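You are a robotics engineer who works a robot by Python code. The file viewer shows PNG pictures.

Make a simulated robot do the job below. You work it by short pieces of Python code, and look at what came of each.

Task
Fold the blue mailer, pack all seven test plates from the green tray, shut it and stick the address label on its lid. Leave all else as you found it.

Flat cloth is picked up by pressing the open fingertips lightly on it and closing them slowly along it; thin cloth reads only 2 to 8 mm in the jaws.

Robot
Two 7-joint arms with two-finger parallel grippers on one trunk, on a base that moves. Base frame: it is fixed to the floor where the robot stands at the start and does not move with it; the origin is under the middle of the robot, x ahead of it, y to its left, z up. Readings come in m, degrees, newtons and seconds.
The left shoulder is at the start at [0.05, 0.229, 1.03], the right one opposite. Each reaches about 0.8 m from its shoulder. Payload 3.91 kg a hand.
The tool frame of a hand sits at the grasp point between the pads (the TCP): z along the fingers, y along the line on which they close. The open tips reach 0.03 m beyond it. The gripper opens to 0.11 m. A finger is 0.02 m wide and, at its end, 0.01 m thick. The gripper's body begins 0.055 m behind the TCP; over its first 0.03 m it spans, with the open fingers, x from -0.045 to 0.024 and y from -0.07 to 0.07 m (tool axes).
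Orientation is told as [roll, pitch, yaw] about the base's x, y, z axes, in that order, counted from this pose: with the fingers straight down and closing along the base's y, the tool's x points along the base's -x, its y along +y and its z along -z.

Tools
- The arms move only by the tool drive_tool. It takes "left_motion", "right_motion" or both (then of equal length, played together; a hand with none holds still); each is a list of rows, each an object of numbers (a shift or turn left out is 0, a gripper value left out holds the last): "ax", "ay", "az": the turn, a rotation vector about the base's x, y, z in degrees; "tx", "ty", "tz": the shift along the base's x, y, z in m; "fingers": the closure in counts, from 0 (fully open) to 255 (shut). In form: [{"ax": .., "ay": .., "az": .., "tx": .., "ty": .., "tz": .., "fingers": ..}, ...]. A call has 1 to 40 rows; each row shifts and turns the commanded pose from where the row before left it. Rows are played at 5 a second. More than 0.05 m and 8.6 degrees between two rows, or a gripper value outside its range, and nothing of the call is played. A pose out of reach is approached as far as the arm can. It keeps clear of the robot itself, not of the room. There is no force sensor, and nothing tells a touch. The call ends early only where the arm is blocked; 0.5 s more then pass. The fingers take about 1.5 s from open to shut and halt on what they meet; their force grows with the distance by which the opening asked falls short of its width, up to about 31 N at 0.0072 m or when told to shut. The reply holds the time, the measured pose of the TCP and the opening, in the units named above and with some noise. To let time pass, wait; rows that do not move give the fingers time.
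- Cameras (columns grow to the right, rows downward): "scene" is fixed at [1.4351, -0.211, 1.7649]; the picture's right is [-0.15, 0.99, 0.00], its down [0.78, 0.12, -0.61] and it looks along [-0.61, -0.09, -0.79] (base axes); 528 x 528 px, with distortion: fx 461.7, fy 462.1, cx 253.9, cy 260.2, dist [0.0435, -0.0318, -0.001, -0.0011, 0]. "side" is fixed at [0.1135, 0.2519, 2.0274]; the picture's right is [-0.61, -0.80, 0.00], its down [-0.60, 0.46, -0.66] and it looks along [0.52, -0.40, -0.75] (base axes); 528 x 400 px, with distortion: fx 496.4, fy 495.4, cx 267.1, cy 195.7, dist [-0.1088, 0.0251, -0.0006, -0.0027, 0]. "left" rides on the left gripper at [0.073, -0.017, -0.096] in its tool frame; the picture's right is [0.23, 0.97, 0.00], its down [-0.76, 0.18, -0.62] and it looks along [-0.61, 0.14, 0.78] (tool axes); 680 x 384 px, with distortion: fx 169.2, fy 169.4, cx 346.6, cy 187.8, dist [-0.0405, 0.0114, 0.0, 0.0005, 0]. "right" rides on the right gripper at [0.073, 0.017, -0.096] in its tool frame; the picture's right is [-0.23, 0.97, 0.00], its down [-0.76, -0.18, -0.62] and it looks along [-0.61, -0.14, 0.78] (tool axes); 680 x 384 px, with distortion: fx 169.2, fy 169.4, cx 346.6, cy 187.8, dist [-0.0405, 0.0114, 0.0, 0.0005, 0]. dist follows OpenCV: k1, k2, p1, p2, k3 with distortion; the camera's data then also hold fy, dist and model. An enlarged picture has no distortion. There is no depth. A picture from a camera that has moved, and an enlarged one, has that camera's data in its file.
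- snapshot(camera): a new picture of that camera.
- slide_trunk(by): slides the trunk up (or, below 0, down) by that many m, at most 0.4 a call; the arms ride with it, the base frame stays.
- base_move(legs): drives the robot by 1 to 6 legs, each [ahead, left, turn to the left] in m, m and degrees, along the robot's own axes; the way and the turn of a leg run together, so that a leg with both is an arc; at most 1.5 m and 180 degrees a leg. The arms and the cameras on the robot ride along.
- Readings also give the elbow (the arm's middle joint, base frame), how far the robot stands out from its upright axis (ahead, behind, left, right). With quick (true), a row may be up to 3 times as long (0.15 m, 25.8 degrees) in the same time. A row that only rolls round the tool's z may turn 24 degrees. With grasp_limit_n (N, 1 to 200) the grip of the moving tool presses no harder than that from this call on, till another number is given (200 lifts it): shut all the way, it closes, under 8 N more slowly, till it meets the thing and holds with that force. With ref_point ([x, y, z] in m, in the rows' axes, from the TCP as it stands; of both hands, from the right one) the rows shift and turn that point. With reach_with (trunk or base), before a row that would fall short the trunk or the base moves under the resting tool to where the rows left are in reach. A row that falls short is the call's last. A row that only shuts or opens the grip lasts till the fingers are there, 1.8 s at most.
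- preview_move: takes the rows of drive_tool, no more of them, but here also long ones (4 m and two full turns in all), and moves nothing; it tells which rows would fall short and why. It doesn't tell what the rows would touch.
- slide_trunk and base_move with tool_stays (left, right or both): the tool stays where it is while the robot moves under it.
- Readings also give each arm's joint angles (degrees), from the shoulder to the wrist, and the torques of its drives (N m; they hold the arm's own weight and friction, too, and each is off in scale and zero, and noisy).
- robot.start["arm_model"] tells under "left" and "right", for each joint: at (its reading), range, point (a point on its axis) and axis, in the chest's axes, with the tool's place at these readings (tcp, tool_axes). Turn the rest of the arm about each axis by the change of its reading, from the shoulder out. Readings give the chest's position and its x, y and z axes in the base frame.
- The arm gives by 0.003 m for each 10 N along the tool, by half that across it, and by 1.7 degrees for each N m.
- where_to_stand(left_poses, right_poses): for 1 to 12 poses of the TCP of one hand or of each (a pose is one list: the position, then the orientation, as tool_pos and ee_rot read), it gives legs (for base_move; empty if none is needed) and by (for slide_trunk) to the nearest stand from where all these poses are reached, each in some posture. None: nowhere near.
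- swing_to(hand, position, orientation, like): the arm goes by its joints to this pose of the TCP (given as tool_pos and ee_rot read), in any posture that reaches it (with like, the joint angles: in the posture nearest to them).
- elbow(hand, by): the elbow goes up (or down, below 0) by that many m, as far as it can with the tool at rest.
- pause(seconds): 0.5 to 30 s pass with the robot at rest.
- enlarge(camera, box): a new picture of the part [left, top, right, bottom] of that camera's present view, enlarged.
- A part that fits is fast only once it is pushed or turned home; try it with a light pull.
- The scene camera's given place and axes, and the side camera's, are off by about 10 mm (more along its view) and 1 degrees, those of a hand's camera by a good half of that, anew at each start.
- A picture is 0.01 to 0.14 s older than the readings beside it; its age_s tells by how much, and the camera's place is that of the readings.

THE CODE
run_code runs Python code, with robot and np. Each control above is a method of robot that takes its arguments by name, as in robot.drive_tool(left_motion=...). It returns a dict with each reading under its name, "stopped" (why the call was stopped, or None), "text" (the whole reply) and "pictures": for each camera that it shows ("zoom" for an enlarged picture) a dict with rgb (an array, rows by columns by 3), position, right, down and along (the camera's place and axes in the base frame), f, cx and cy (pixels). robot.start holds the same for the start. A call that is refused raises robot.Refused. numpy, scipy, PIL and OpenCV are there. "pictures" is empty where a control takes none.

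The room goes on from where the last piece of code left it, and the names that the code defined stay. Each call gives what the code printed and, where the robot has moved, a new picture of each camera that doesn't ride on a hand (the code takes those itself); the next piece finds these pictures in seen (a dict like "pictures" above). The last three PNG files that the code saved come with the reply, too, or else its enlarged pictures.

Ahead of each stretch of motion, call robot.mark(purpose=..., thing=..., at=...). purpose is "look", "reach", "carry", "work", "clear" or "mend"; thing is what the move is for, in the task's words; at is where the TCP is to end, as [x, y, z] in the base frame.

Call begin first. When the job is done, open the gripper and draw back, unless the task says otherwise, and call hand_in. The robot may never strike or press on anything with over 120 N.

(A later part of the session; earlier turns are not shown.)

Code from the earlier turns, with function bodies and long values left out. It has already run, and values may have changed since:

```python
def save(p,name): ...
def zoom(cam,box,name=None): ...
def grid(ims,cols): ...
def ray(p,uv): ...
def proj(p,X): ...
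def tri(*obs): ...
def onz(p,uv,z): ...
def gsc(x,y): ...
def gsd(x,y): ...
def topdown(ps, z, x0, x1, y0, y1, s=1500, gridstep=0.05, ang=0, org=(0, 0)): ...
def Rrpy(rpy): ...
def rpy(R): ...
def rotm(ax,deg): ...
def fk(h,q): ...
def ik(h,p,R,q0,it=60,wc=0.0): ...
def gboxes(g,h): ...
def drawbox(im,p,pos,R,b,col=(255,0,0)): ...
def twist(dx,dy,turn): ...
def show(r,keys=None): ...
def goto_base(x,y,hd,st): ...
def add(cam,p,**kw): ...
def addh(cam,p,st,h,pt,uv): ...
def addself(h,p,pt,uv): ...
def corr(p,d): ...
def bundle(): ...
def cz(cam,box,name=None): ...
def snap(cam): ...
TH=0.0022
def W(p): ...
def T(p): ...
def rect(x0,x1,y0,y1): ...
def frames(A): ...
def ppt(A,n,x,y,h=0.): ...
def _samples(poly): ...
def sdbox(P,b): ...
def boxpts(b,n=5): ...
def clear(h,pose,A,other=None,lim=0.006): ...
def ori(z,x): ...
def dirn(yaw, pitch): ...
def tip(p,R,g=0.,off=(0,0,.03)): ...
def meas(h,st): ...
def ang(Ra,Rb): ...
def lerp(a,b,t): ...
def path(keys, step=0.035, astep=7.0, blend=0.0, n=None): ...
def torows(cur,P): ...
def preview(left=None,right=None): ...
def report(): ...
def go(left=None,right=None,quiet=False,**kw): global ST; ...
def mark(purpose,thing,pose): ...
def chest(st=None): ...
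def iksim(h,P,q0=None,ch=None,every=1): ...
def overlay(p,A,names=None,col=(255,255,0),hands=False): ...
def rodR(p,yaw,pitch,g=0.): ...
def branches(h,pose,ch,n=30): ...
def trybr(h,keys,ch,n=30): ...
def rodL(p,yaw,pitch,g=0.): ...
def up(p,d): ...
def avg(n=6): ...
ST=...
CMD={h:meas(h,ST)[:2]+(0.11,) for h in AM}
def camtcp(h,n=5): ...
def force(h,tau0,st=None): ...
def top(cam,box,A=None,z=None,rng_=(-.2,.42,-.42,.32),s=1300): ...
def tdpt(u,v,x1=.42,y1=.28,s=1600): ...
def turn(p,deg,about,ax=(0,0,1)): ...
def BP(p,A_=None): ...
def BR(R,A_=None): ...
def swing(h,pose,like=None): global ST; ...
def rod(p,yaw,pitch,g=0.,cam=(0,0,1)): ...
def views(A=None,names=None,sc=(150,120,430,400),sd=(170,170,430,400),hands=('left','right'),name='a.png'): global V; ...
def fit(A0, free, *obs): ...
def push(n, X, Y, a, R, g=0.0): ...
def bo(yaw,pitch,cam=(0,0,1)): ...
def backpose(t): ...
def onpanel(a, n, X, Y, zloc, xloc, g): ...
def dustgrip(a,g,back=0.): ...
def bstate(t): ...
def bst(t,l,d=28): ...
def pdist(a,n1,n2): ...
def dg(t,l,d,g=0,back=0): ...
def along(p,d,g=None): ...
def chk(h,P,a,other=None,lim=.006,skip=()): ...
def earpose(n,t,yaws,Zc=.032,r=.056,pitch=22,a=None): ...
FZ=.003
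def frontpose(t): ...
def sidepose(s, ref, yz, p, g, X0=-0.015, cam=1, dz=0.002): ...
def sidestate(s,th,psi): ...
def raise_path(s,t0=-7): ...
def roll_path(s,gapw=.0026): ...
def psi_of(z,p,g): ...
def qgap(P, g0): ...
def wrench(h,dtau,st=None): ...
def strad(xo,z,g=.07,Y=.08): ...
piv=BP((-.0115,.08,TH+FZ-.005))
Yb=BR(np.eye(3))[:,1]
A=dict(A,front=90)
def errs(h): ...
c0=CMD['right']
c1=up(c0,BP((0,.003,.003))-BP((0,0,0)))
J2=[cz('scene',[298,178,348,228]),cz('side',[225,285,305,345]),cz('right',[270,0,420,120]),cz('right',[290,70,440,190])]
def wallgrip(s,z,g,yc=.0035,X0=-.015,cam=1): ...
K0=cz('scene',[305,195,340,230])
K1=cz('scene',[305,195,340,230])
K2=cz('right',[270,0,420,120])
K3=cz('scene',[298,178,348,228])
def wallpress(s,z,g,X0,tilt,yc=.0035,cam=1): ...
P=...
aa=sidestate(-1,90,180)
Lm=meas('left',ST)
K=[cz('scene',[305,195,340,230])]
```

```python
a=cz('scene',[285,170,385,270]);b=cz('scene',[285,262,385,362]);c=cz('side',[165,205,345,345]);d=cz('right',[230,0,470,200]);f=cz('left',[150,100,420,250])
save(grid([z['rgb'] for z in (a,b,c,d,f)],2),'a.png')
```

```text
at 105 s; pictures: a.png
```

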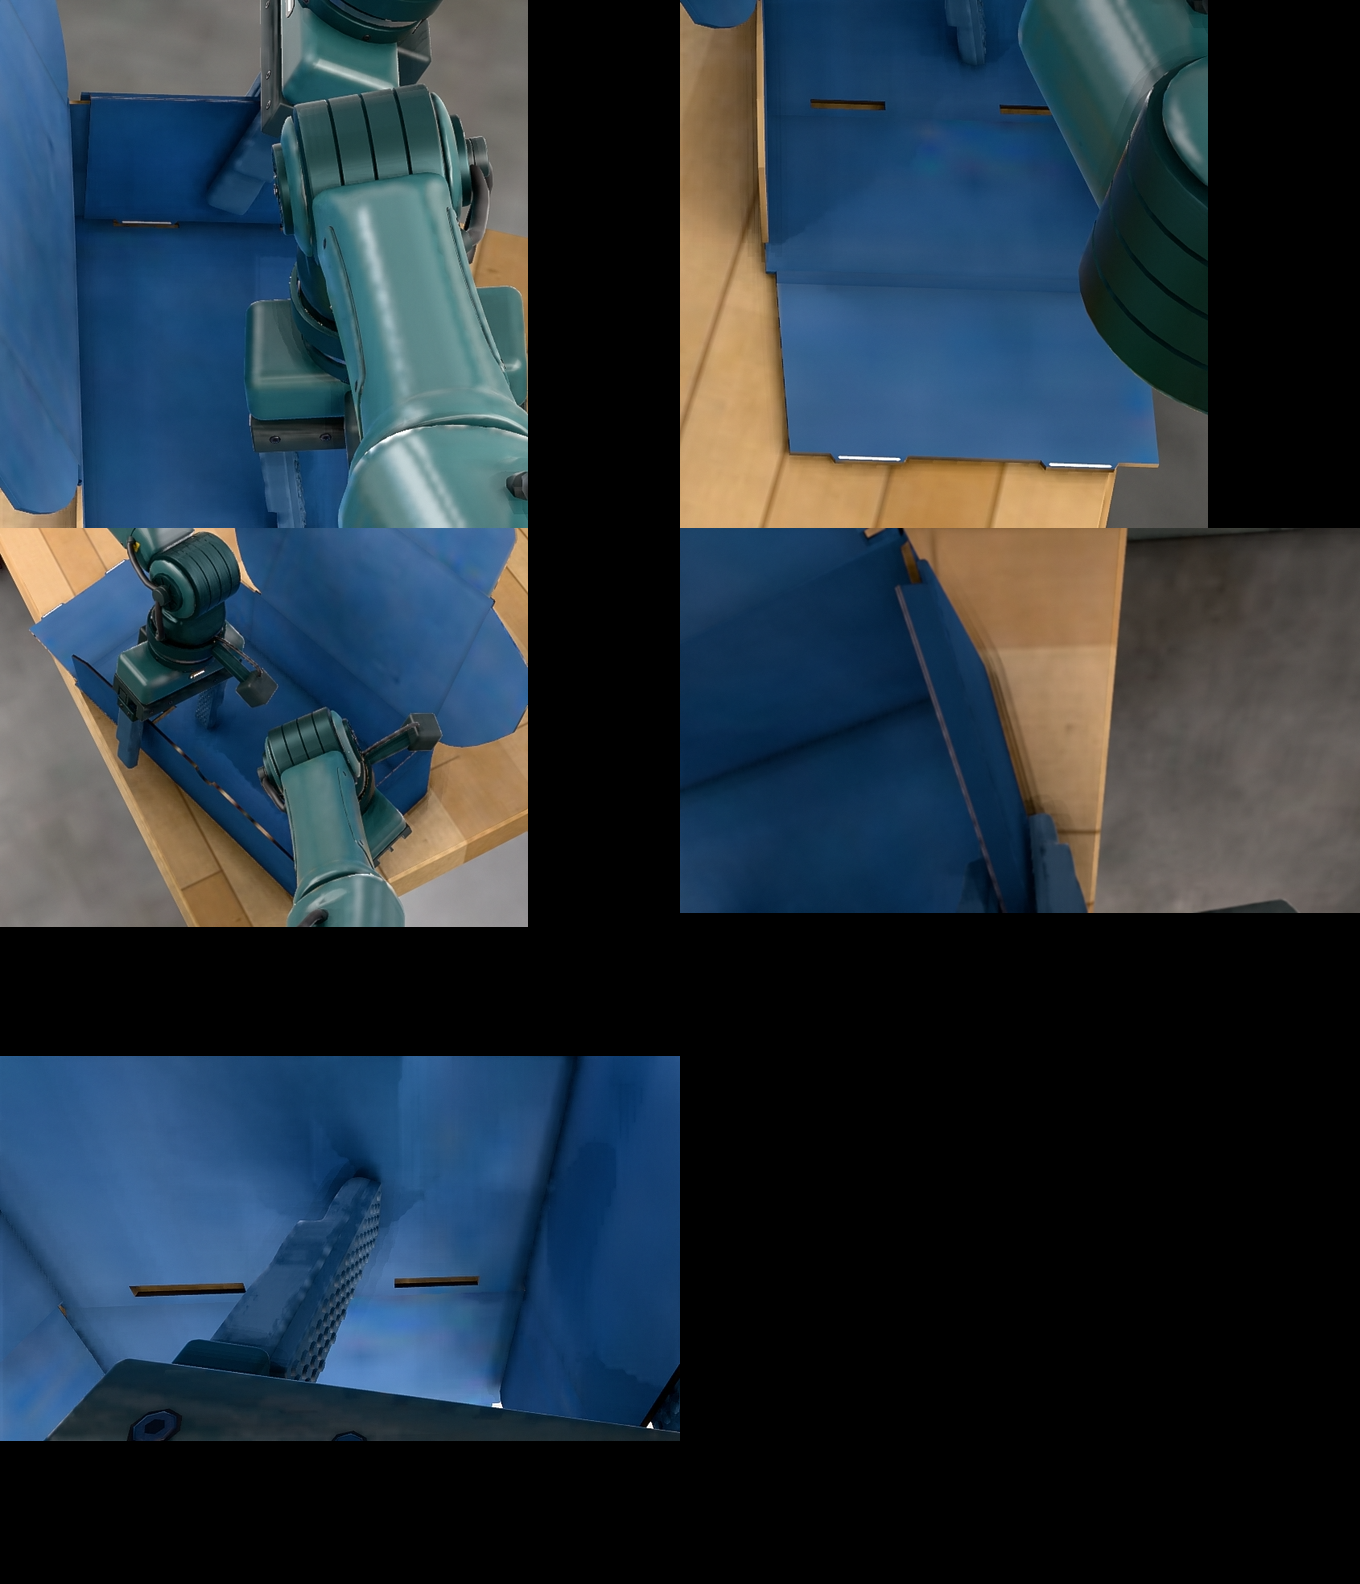

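```python
A=fit(dict(A,sideR=90,stripR=78,innerR=102,yaw=16),['x','y','yaw','sideR','stripR','innerR','back','lid'],(a,dict(sRB=(146,224),inRB=(85,218),inRB0=(91,98),swRB=(81,95),bwR=(69,101))),
 (b,dict(sLB=(168,104),inLB=(110,451),inLF=(478,464),swLB=(86,271))),(c,dict(inLF=(31,103),inLB=(127,33),lidR=(493,72))),(d,dict(inRB0=(220,59),swRB=(243,34),cRB=(307,135))),(f,dict(sLB=(188,234),sLF=(437,226))))
Rm=meas('right',ST);print(clear('right',Rm,A,lim=.01));print(BR(np.eye(3)).T@(Rm[0]+Rm[1][:,2]*.03-BP((0,0,0))))
```

```text
{'x': 0.0202, 'y': -0.0899, 'yaw': 15.8, 'sideR': 90.9, 'stripR': 63.3, 'innerR': 114.8, 'back': 84.7, 'lid': -19.7} rms 2.9 {'inLB': [12.6, -8.1]}
{'tip+:fearR': 6.6, 'fing+:fearR': 5.9, 'tip-:fearR': 0.9, 'fing-:fearR': 0.8, 'tip+:bearR': 4.5, 'fing+:bearR': 7.5, 'tip-:bearR': 3.7, 'fing-:bearR': 6.5, 'tip+:sideR': 0.5, 'fing+:sideR': 0.7, 'tip-:sideR': 6.5, 'fing-:sideR': 6.4, 'motor:sideR': 9.7, 'fing+:stripR': 0.9, 'fing-:stripR': 0.6, 'blk-:stripR': 8.7, 'motor:stripR': 6.9, 'tip+:innerR': 7.8, 'fing+:innerR': 6.6, 'tip-:innerR': -1.1, 'fing-:innerR': -0.2, 'blk-:innerR': 8.7, 'motor:innerR': 6.9}
[ 0.0047 -0.118   0.0278]
at 105 s; pictures: none, as the robot has not moved
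```

```python
P=[lerp(CMD['right'],wallpress(-1,.025,.008,.005,18),t) for t in (.5,1)];P=[(p[0],p[1],.012) for p in P]
mark('mend','blue mailer right lock tabs',wallpress(-1,.012,.008,.005,18))
go(right=P+[wallpress(-1,.022,.008,.005,18)],quiet=True);print(errs('right'))
K=[cz('scene',[297,195,332,230])]
for zs in ((.017,.012,.008),(.004,)):
    go(right=[wallpress(-1,z,.008,.005,18) for z in zs],quiet=True);er=errs('right');print(zs,er,ST['right_joint torques']);K.append(cz('scene',[297,195,332,230]))
    if er[0][2]>10: break
K.append(cz('right',[230,0,470,200]));print(clear('right',meas('right',ST),A,lim=.003))
save(grid([z['rgb'] for z in K],2),'a.png')
```

```text
(array([-0.2927,  0.5108,  2.9712]), 1.4999999999999996)
(0.017, 0.012, 0.008) (array([0.4599, 0.9274, 7.6712]), 1.1999999999999997) [6.7, -2.0, 2.43, -0.67, 0.26, -0.4, 0.03]
(0.004,) (array([ 0.1467, -0.0432, 11.2712]), 1.1000000000000003) [4.27, -2.69, 1.22, -0.14, 0.16, -0.52, 0.0]
{'tip-:fearR': -0.4, 'fing-:fearR': -0.3, 'tip+:sideR': 0.3, 'fing+:sideR': 0.7, 'blk+:sideR': 2.7, 'motor:sideR': 0.9, 'fing+:stripR': 1.2, 'blk+:stripR': 2.5, 'fing-:stripR': -0.2, 'blk-:stripR': -0.2, 'motor:stripR': -1.3, 'tip-:innerR': -1.6, 'fing-:innerR': -1.0, 'blk-:innerR': -0.2, 'motor:innerR': -1.3}
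at 108 s; pictures: scene, side, a.png
```

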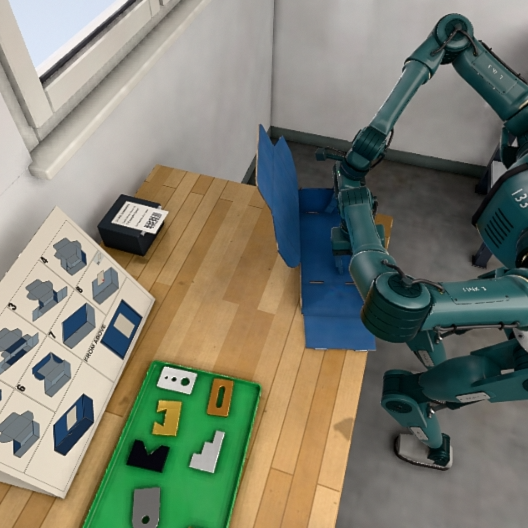

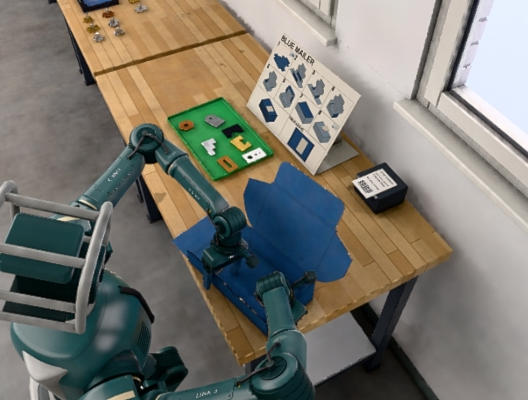

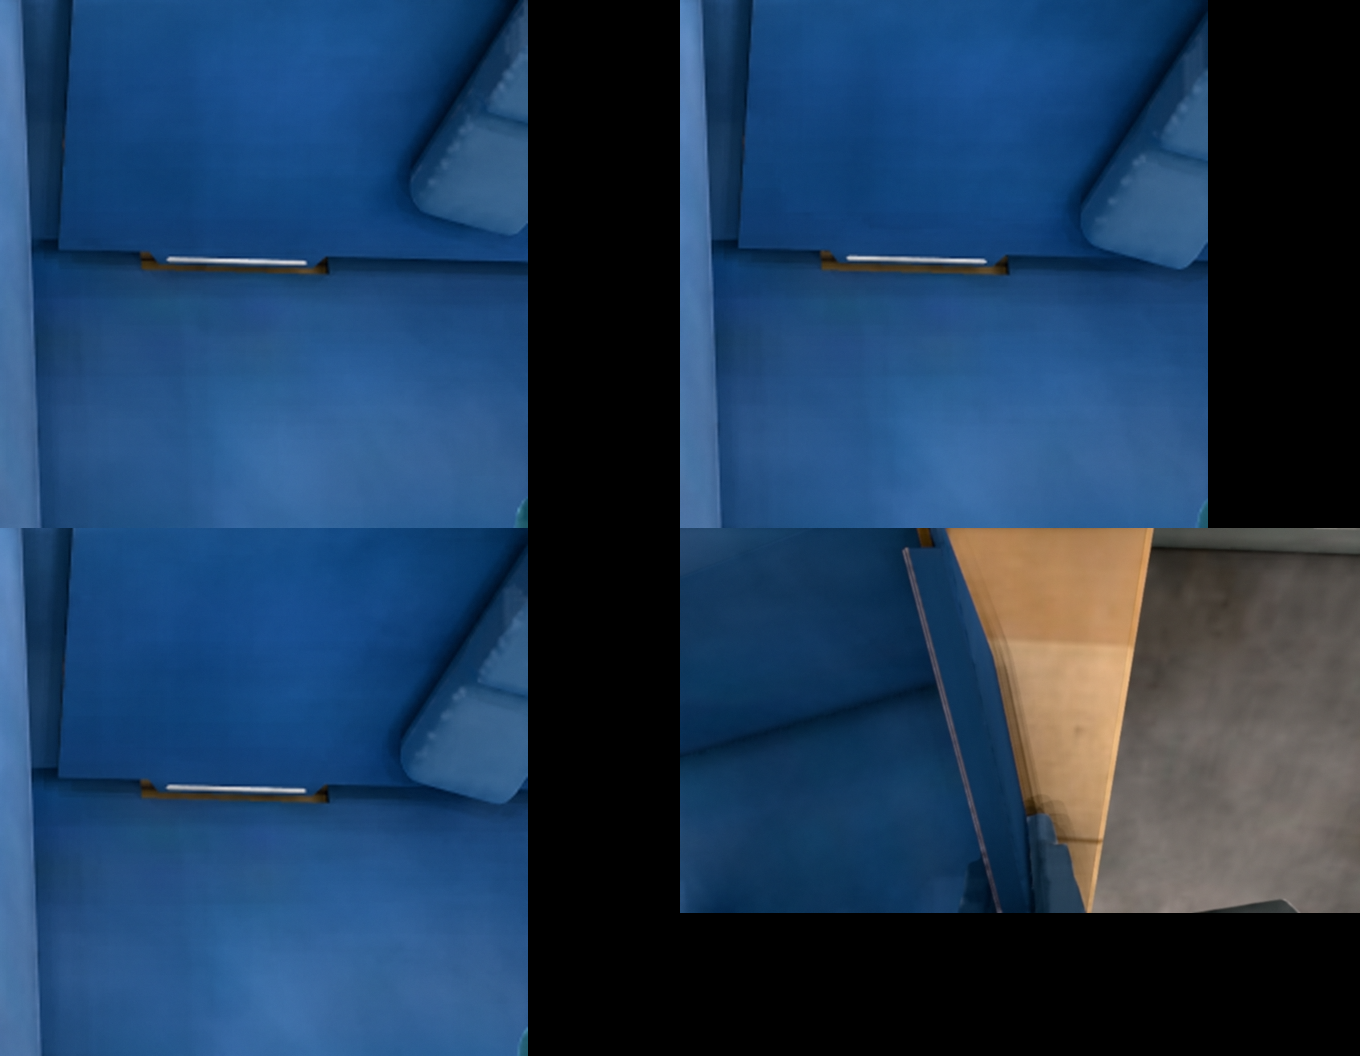

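```python
c0=CMD['right']
go(right=[(c0[0],c0[1],.02),(c0[0],c0[1],.02)],quiet=True);print(errs('right'),ST['right_joint torques'])
K=[cz('scene',[297,195,332,230]),cz('right',[230,0,470,200]),cz('scene',[290,170,378,258])]
save(grid([z['rgb'] for z in K],2),'a.png')
```

```text
(array([-0.6063,  2.1575,  7.3712]), 0.1999999999999988) [6.08, -1.8, 2.45, -0.72, -0.25, -0.64, 0.01]
at 109 s; pictures: scene, side, a.png
```

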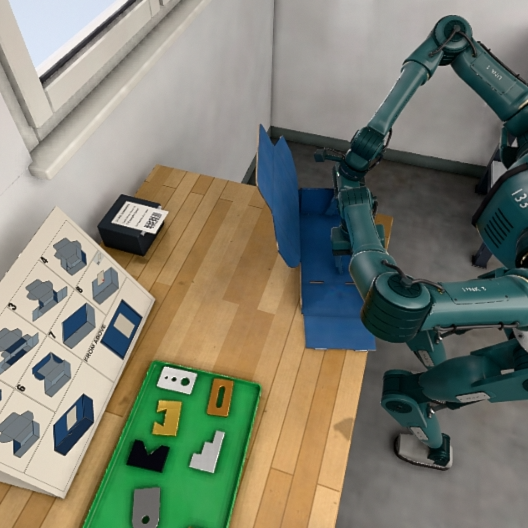

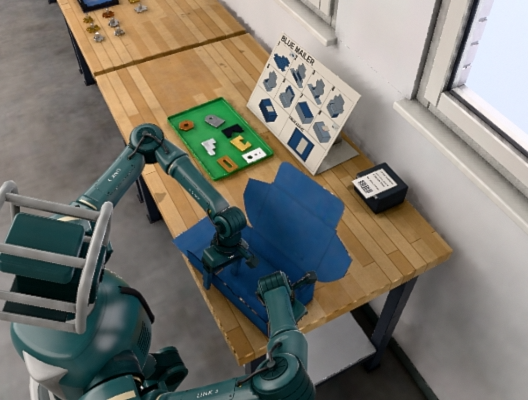

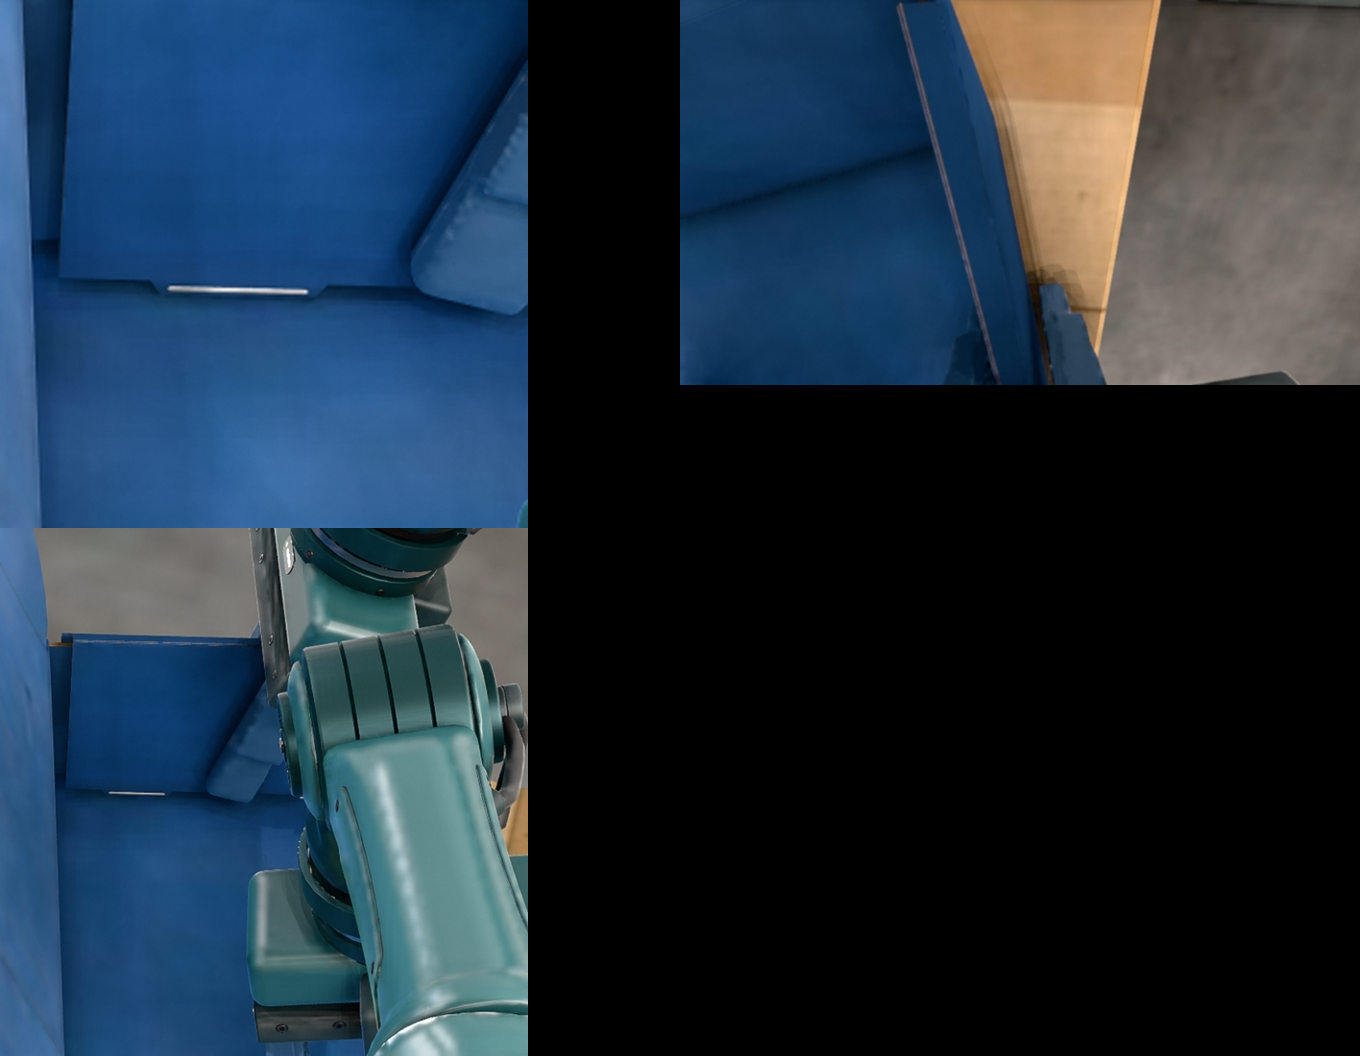

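```python
go(right=[wallpress(-1,.001,.02,.005,18)],quiet=True);print(errs('right'),ST['right_joint torques'])
K=[cz('scene',[297,195,332,230])]
go(right=[wallpress(-1,.001,.014,.005,18),wallpress(-1,.001,.008,.005,18)],quiet=True);print(errs('right'),ST['right_joint torques'])
K+=[cz('scene',[297,195,332,230]),cz('scene',[297,180,332,215]),cz('right',[280,0,400,70])]
save(grid([z['rgb'] for z in K],2),'a.png')
```

```text
(array([-0.6942,  2.2683,  9.8712]), 0.1999999999999988) [4.78, -3.17, 1.12, -0.73, -0.37, -0.75, 0.03]
(array([ 0.0585,  2.6849, 10.5712]), 2.3) [5.03, -3.59, 0.93, 0.16, -0.3, -0.82, -0.11]
at 110 s; pictures: scene, side, a.png
```

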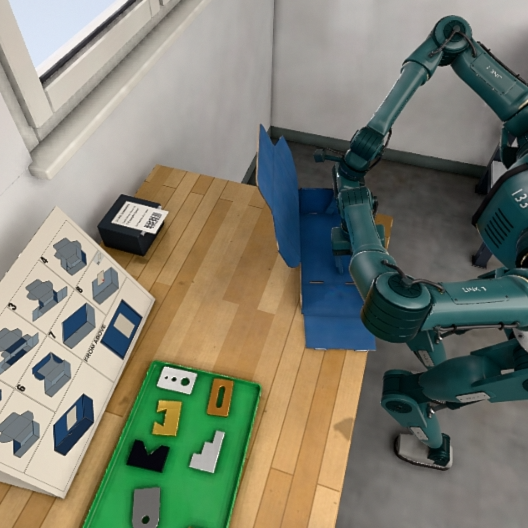

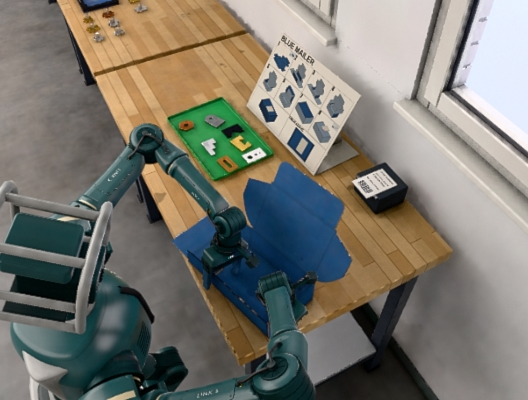

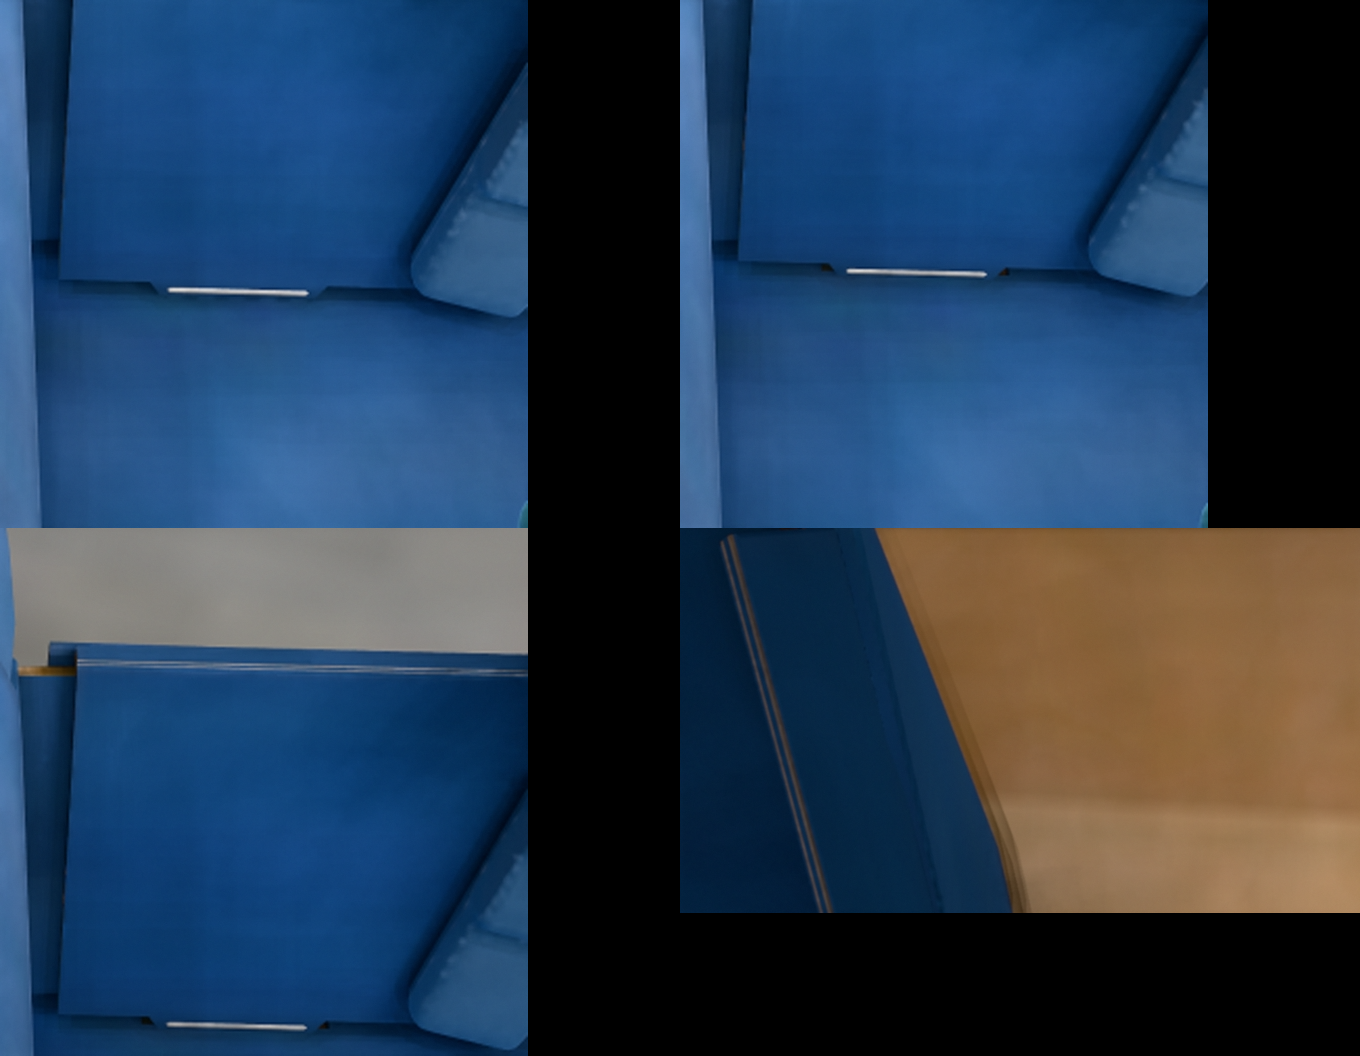

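```python
go(right=[wallpress(-1,.001,0,.005,18)]*2,quiet=True);print(errs('right'),ST['right_joint torques'])
K=[cz('scene',[297,195,332,230])]
go(right=[wallpress(-1,.001,.014,.005,18)]*2,quiet=True);print(errs('right'),ST['right_joint torques'])
K+=[cz('scene',[297,195,332,230])]
save(grid([z['rgb'] for z in K],2),'a.png')
```

```text
(array([-1.9509,  0.0979,  9.8712]), 8.5) [4.26, -3.21, 1.6, 0.53, -0.09, -1.39, 0.1]
(array([-1.8405,  2.8031, 10.3712]), 0.0) [5.22, -2.0, 0.97, -0.04, -0.38, -0.62, 0.06]
at 112 s; pictures: scene, side, a.png
```

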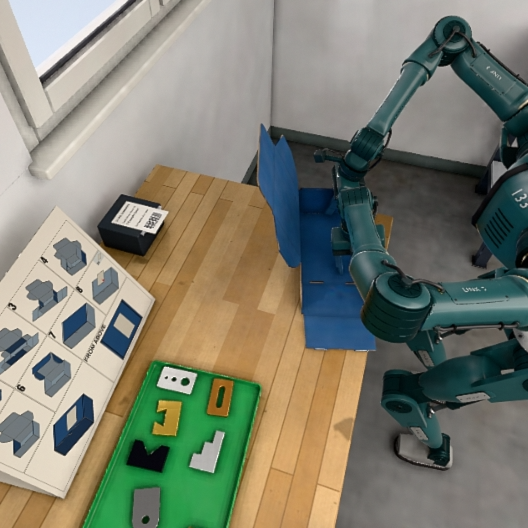

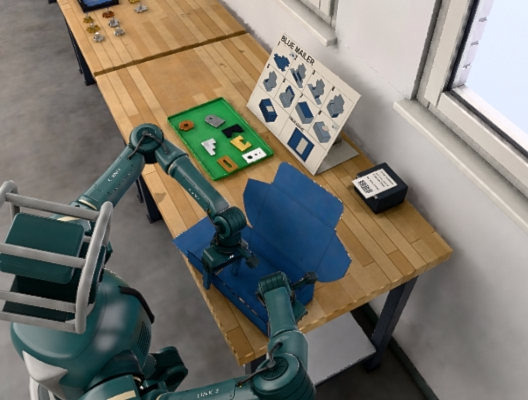

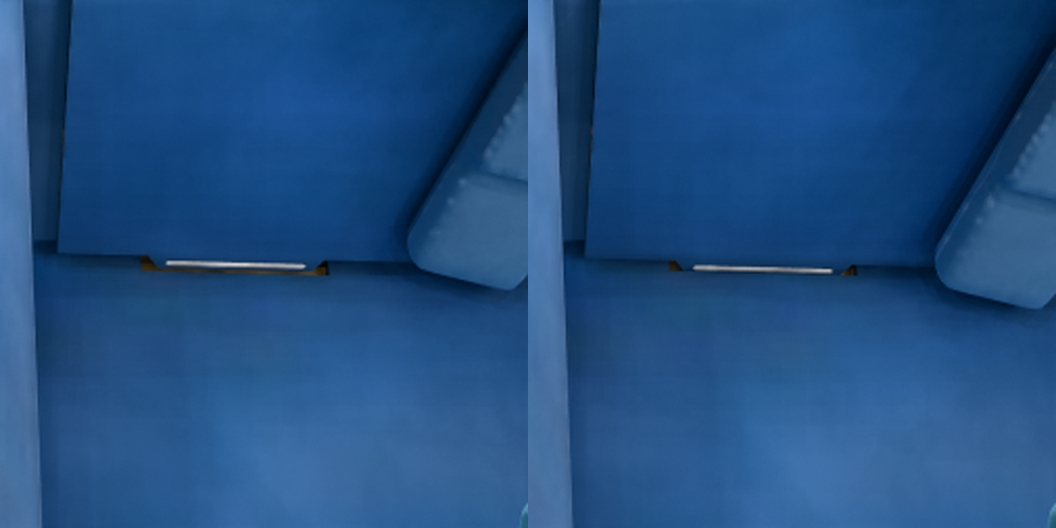

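```python
mark('clear','blue mailer right side wall',wallpress(-1,.02,.022,.005,18))
go(right=[wallpress(-1,z,.022,.005,18,yc=.0025) for z in (.006,.012,.019)],quiet=True);print(errs('right'),ST['right_joint torques'])
K=[cz('scene',[297,195,332,230]),cz('scene',[290,170,378,258]),cz('right',[230,0,470,200])]
save(grid([z['rgb'] for z in K],2),'a.png')
```

```text
(array([0.1545, 0.1506, 0.7712]), -0.29999999999999816) [12.01, -0.12, 5.2, -1.74, -0.45, -0.41, 0.05]
at 114 s; pictures: scene, side, a.png
```

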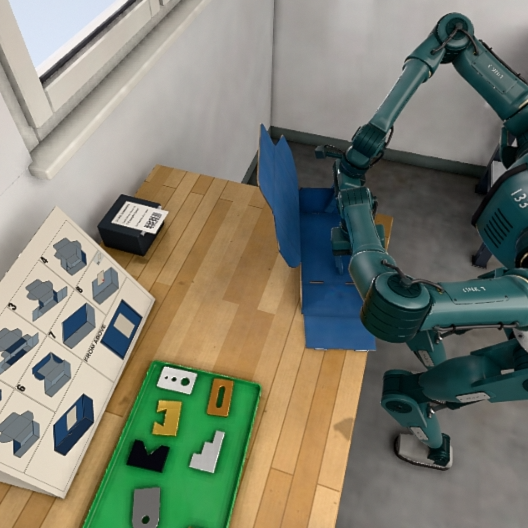

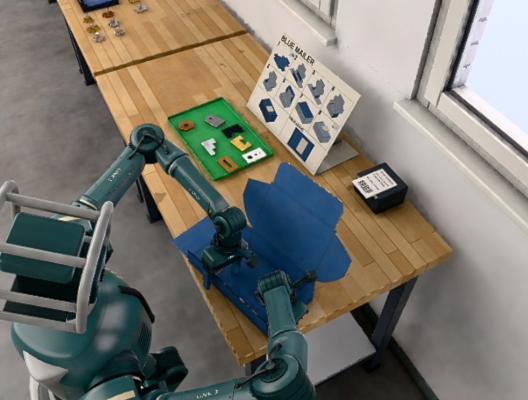

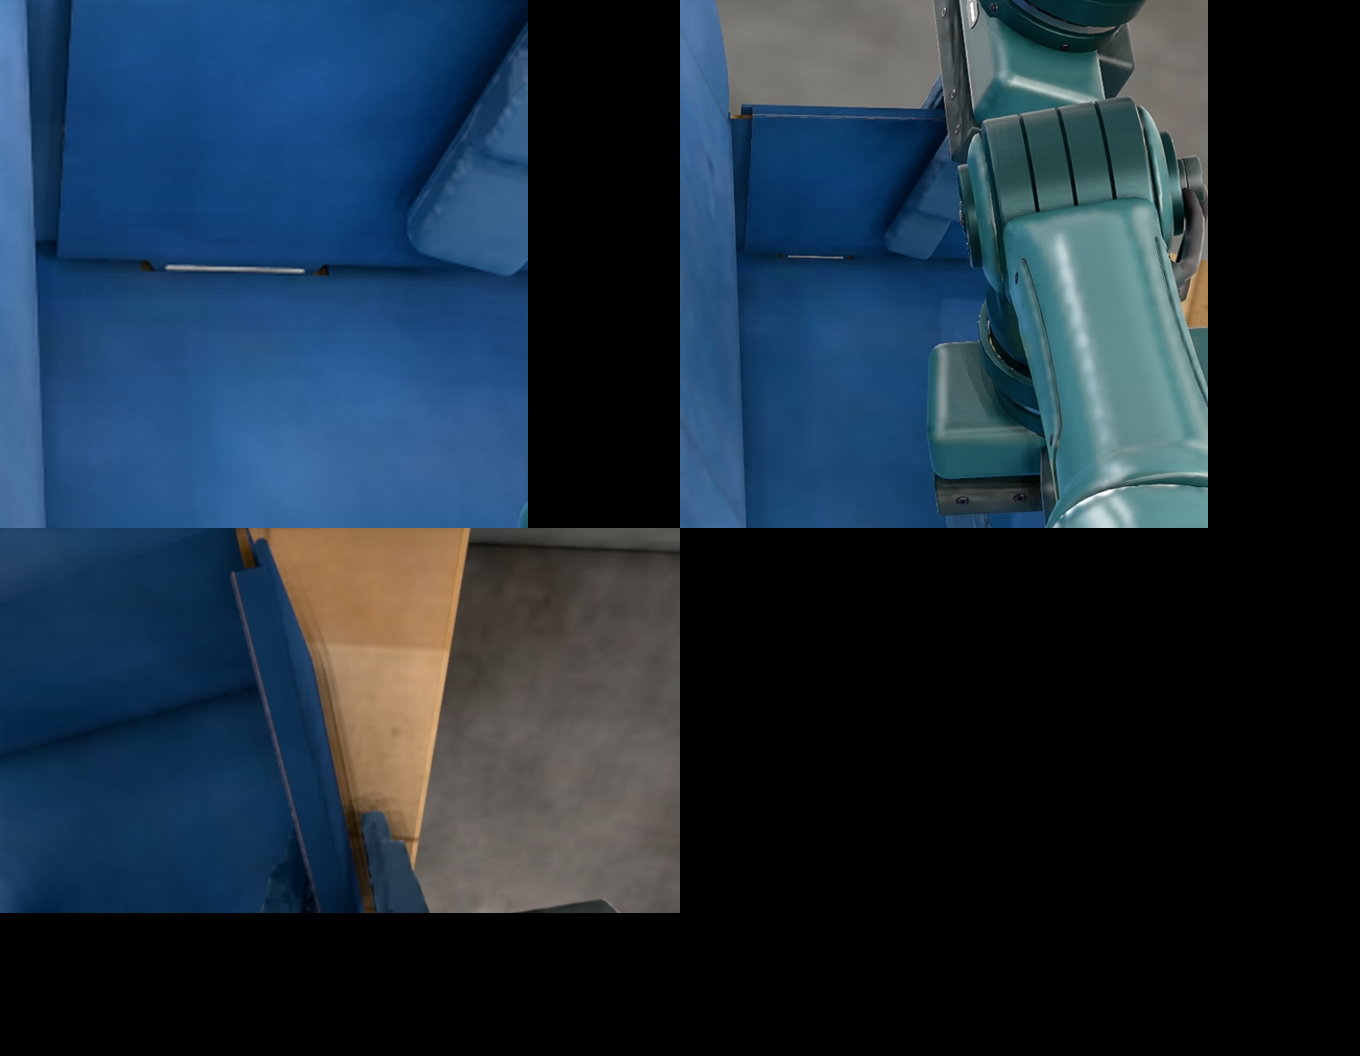

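```python
A=dict(A,stripR=88,innerR=91,sideR=90,front=89,back=85,lid=-20)
RF=BR(ori((0,0,-1),(1,0,0)))
def holdR(z,X=-.005,Y=-.042,g=.085): return tip(BP((X,Y,TH+FZ+z)),RF,g)
c0=CMD['left'];un=turn(up(c0,.006),-12,piv+[0,0,.006],Yb)
preL=rod((.04,.235,.085),-90,35,0.)
PL=qgap(path([c0,up(turn(c0,-5,piv,Yb),.004),up(un,.006),up(un,.105),lerp(up(un,.13),preL,.5),preL],step=.024,astep=7.5,blend=.025),.08)
c1=CMD['right'];r1=wallgrip(-1,.10,.024,.003,-.005)
PR=qgap(path([c1,wallpress(-1,.06,.022,.0,10,yc=.003),r1,holdR(.10,Y=-.06,g=.05),holdR(.05),holdR(.002)],step=.022,astep=7,blend=.02),.022)+[holdR(-.003),holdR(-.0065)]
PR=[c1]*3+PR
n=max(len(PL),len(PR));PL+=[PL[-1]]*(n-len(PL));PR+=[PR[-1]]*(n-len(PR))
for i in range(n): print(i,clear('left',PL[i],dict(A,front=85),PR[i],lim=.003),clear('right',PR[i],A,lim=.003))
preview(left=PL,right=PR)
```

```text
0 {} {}
1 {} {}
2 {} {}
3 {} {}
4 {} {}
5 {} {}
6 {} {}
7 {} {}
8 {} {}
9 {} {}
10 {} {}
11 {} {}
12 {} {}
13 {} {}
14 {} {'tip+:base': 0.0, 'tip-:base': 0.0, 'tip+:table': 2.2, 'tip-:table': 2.2}
15 {} {'tip+:base': -3.5, 'tip-:base': -3.5, 'tip+:table': -1.3, 'tip-:table': -1.3}
left 16 every row is in reach
right 16 every row is in reach
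at 114 s; pictures: scene, side
```

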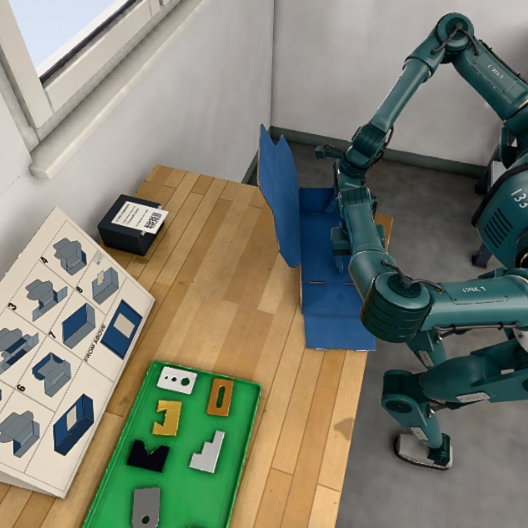

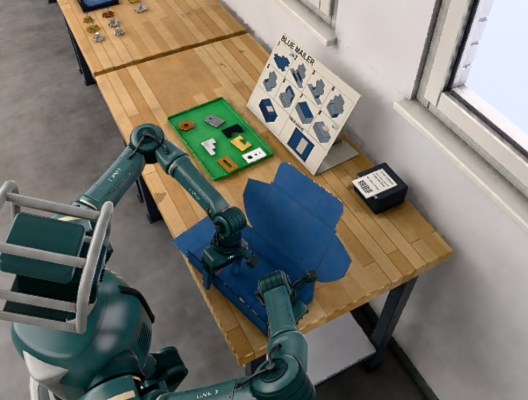

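```python
mark('reach','blue mailer base',PR[-1])
go(left=PL,right=PR[:-2]+[holdR(-.002),holdR(-.0045)]);print(ST['right_joint torques'])
nm=['base','back','lid','bearL','sideR','innerR','front','fearL','sideL','innerL']
views(A,nm,sc=(250,130,430,370),sd=(160,190,360,380))
```

```text
left tcp [-0.0127  0.1738  0.1025] err mm [-0.7  3.   0.3] rot [-0.3 -0.2 -0.1] gap 0.0 q [97.1, 89.0, -101.8, 109.5, -40.6, 57.0, -70.3]
right tcp [ 0.0256 -0.1306  0.0354] err mm [-1.2  1.1  4.7] rot [ 0.  -0.1  0.1] gap 0.0845 q [112.1, 7.3, -120.3, 88.6, -65.1, 65.4, 52.4]
[8.59, -1.41, 3.59, -2.14, -0.47, -1.22, 0.05]
at 117 s; pictures: scene, side, a.png
```

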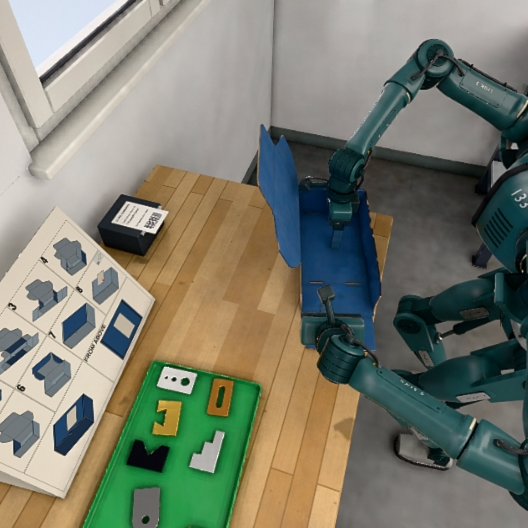

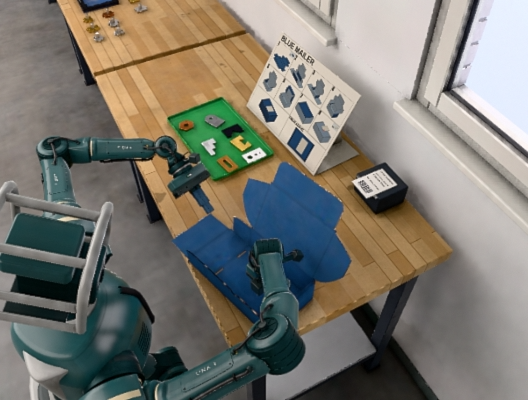

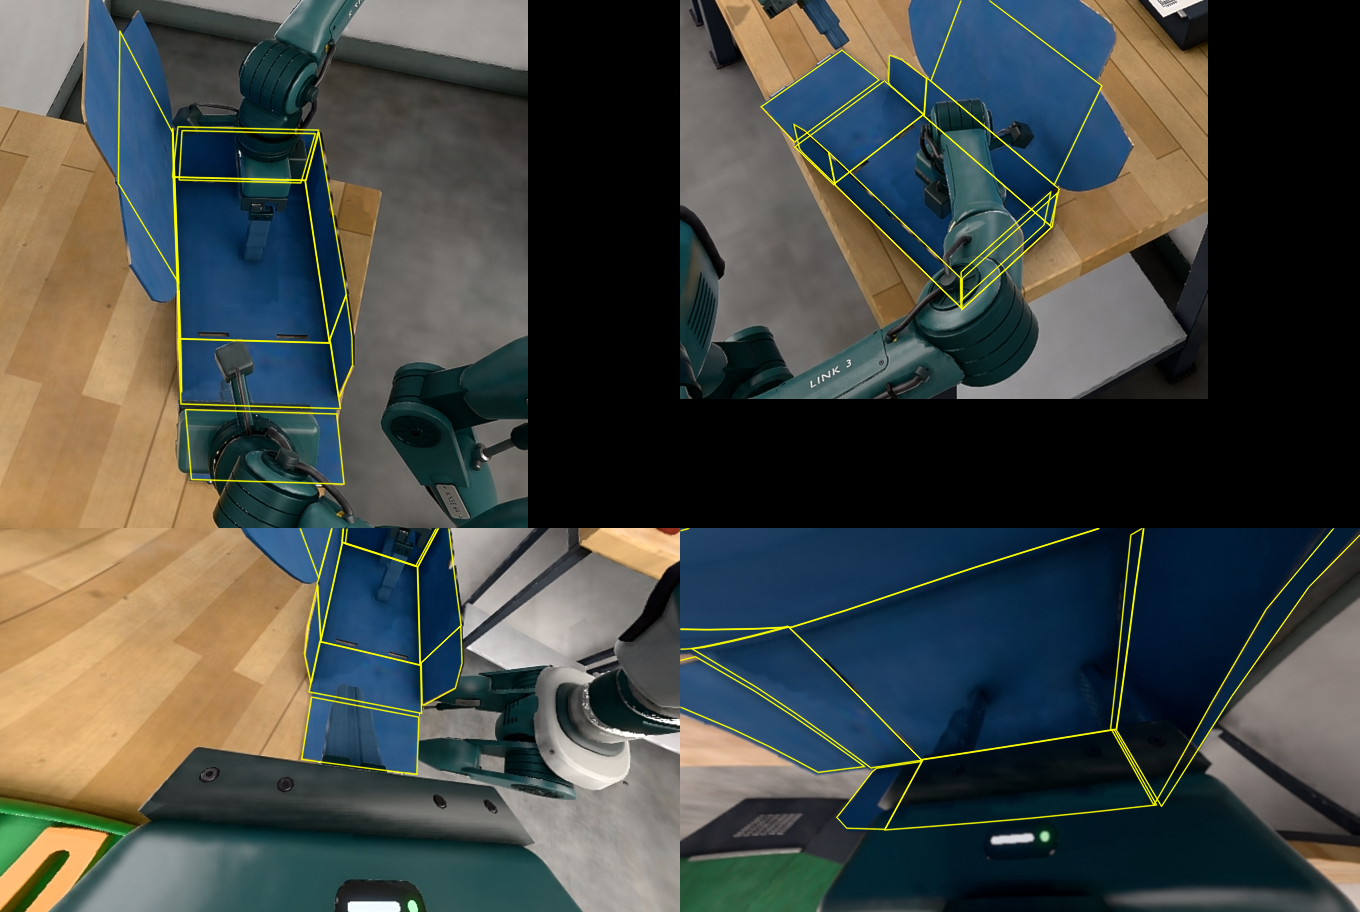

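```python
E=[earpose('bearL',t,[-92,-86,-62]) for t in [-9]+list(np.arange(1,138,8.5))]
e0=E[0][0]
P0=path([CMD['left'],(along(e0,-.04)[0]+[.004,0,.008],e0[1],0),e0],step=.022,blend=.025)
Rm=meas('right',ST)
chk('left',P0,A,lim=.008);chk('left',[e[0] for e in E],[e[1] for e in E],Rm)
r1=rod((-.02,.20,.06),-85,22)
Pb=path([E[-1][0],along(E[-1][0],-.05),r1],step=.025,blend=.02)
preview(left=P0+[e[0] for e in E[1:]]+Pb)
mark('work','blue mailer left rear ear',E[-1][0])
go(left=P0+[e[0] for e in E[1:]],right=[holdR(-.0075)])
a=cz('scene',[285,240,385,340]);aa=E[-1][1]
mark('clear','blue mailer left rear ear',r1)
go(left=Pb)
A=dict(A,bearL=90)
b=cz('scene',[285,240,385,340]);c=cz('side',[170,195,280,285]);d=cz('left',[250,0,520,160])
save(grid([overlay(a,aa,nm),overlay(b,A,nm),overlay(c,A,nm),overlay(d,A,nm)],2),'a.png')
```

```text
left 6 rows; closest {'tip+:bearL': (8.0, 5), 'fing+:bearL': (5.1, 5)}
left 18 rows; closest {'tip+:bearL': (-3.4, 0), 'fing+:bearL': (3.2, 0), 'tip-:bearL': (0.6, 14)}
left 29 every row is in reach
left tcp [0.0132 0.0223 0.0484] err mm [-3.3  1.1  0.4] rot [-0.2 -0.3 -0.2] gap 0.0 q [101.2, 68.3, -130.4, 129.3, -26.7, -16.3, -73.1]
right tcp [ 0.0271 -0.1289  0.0361] err mm [0.3 2.7 8.4] rot [ 0.1 -0.2  0.2] gap 0.0845 q [111.7, 6.9, -121.0, 88.3, -65.2, 64.5, 52.4]
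left tcp [-0.022   0.0648  0.0661] err mm [ 41.4 -58.3  -5.1] rot [ 0.  -0.  18.5] gap 0.0 q [119.1, 82.7, -145.8, 133.2, -11.6, -2.6, -93.9]
right tcp [ 0.0272 -0.1289  0.0361] err mm [0.4 2.8 8.4] rot [ 0.1 -0.2  0.2] gap 0.0845 q [111.5, 6.8, -121.1, 88.3, -65.3, 64.3, 52.5]
at 124 s; pictures: scene, side, a.png
```

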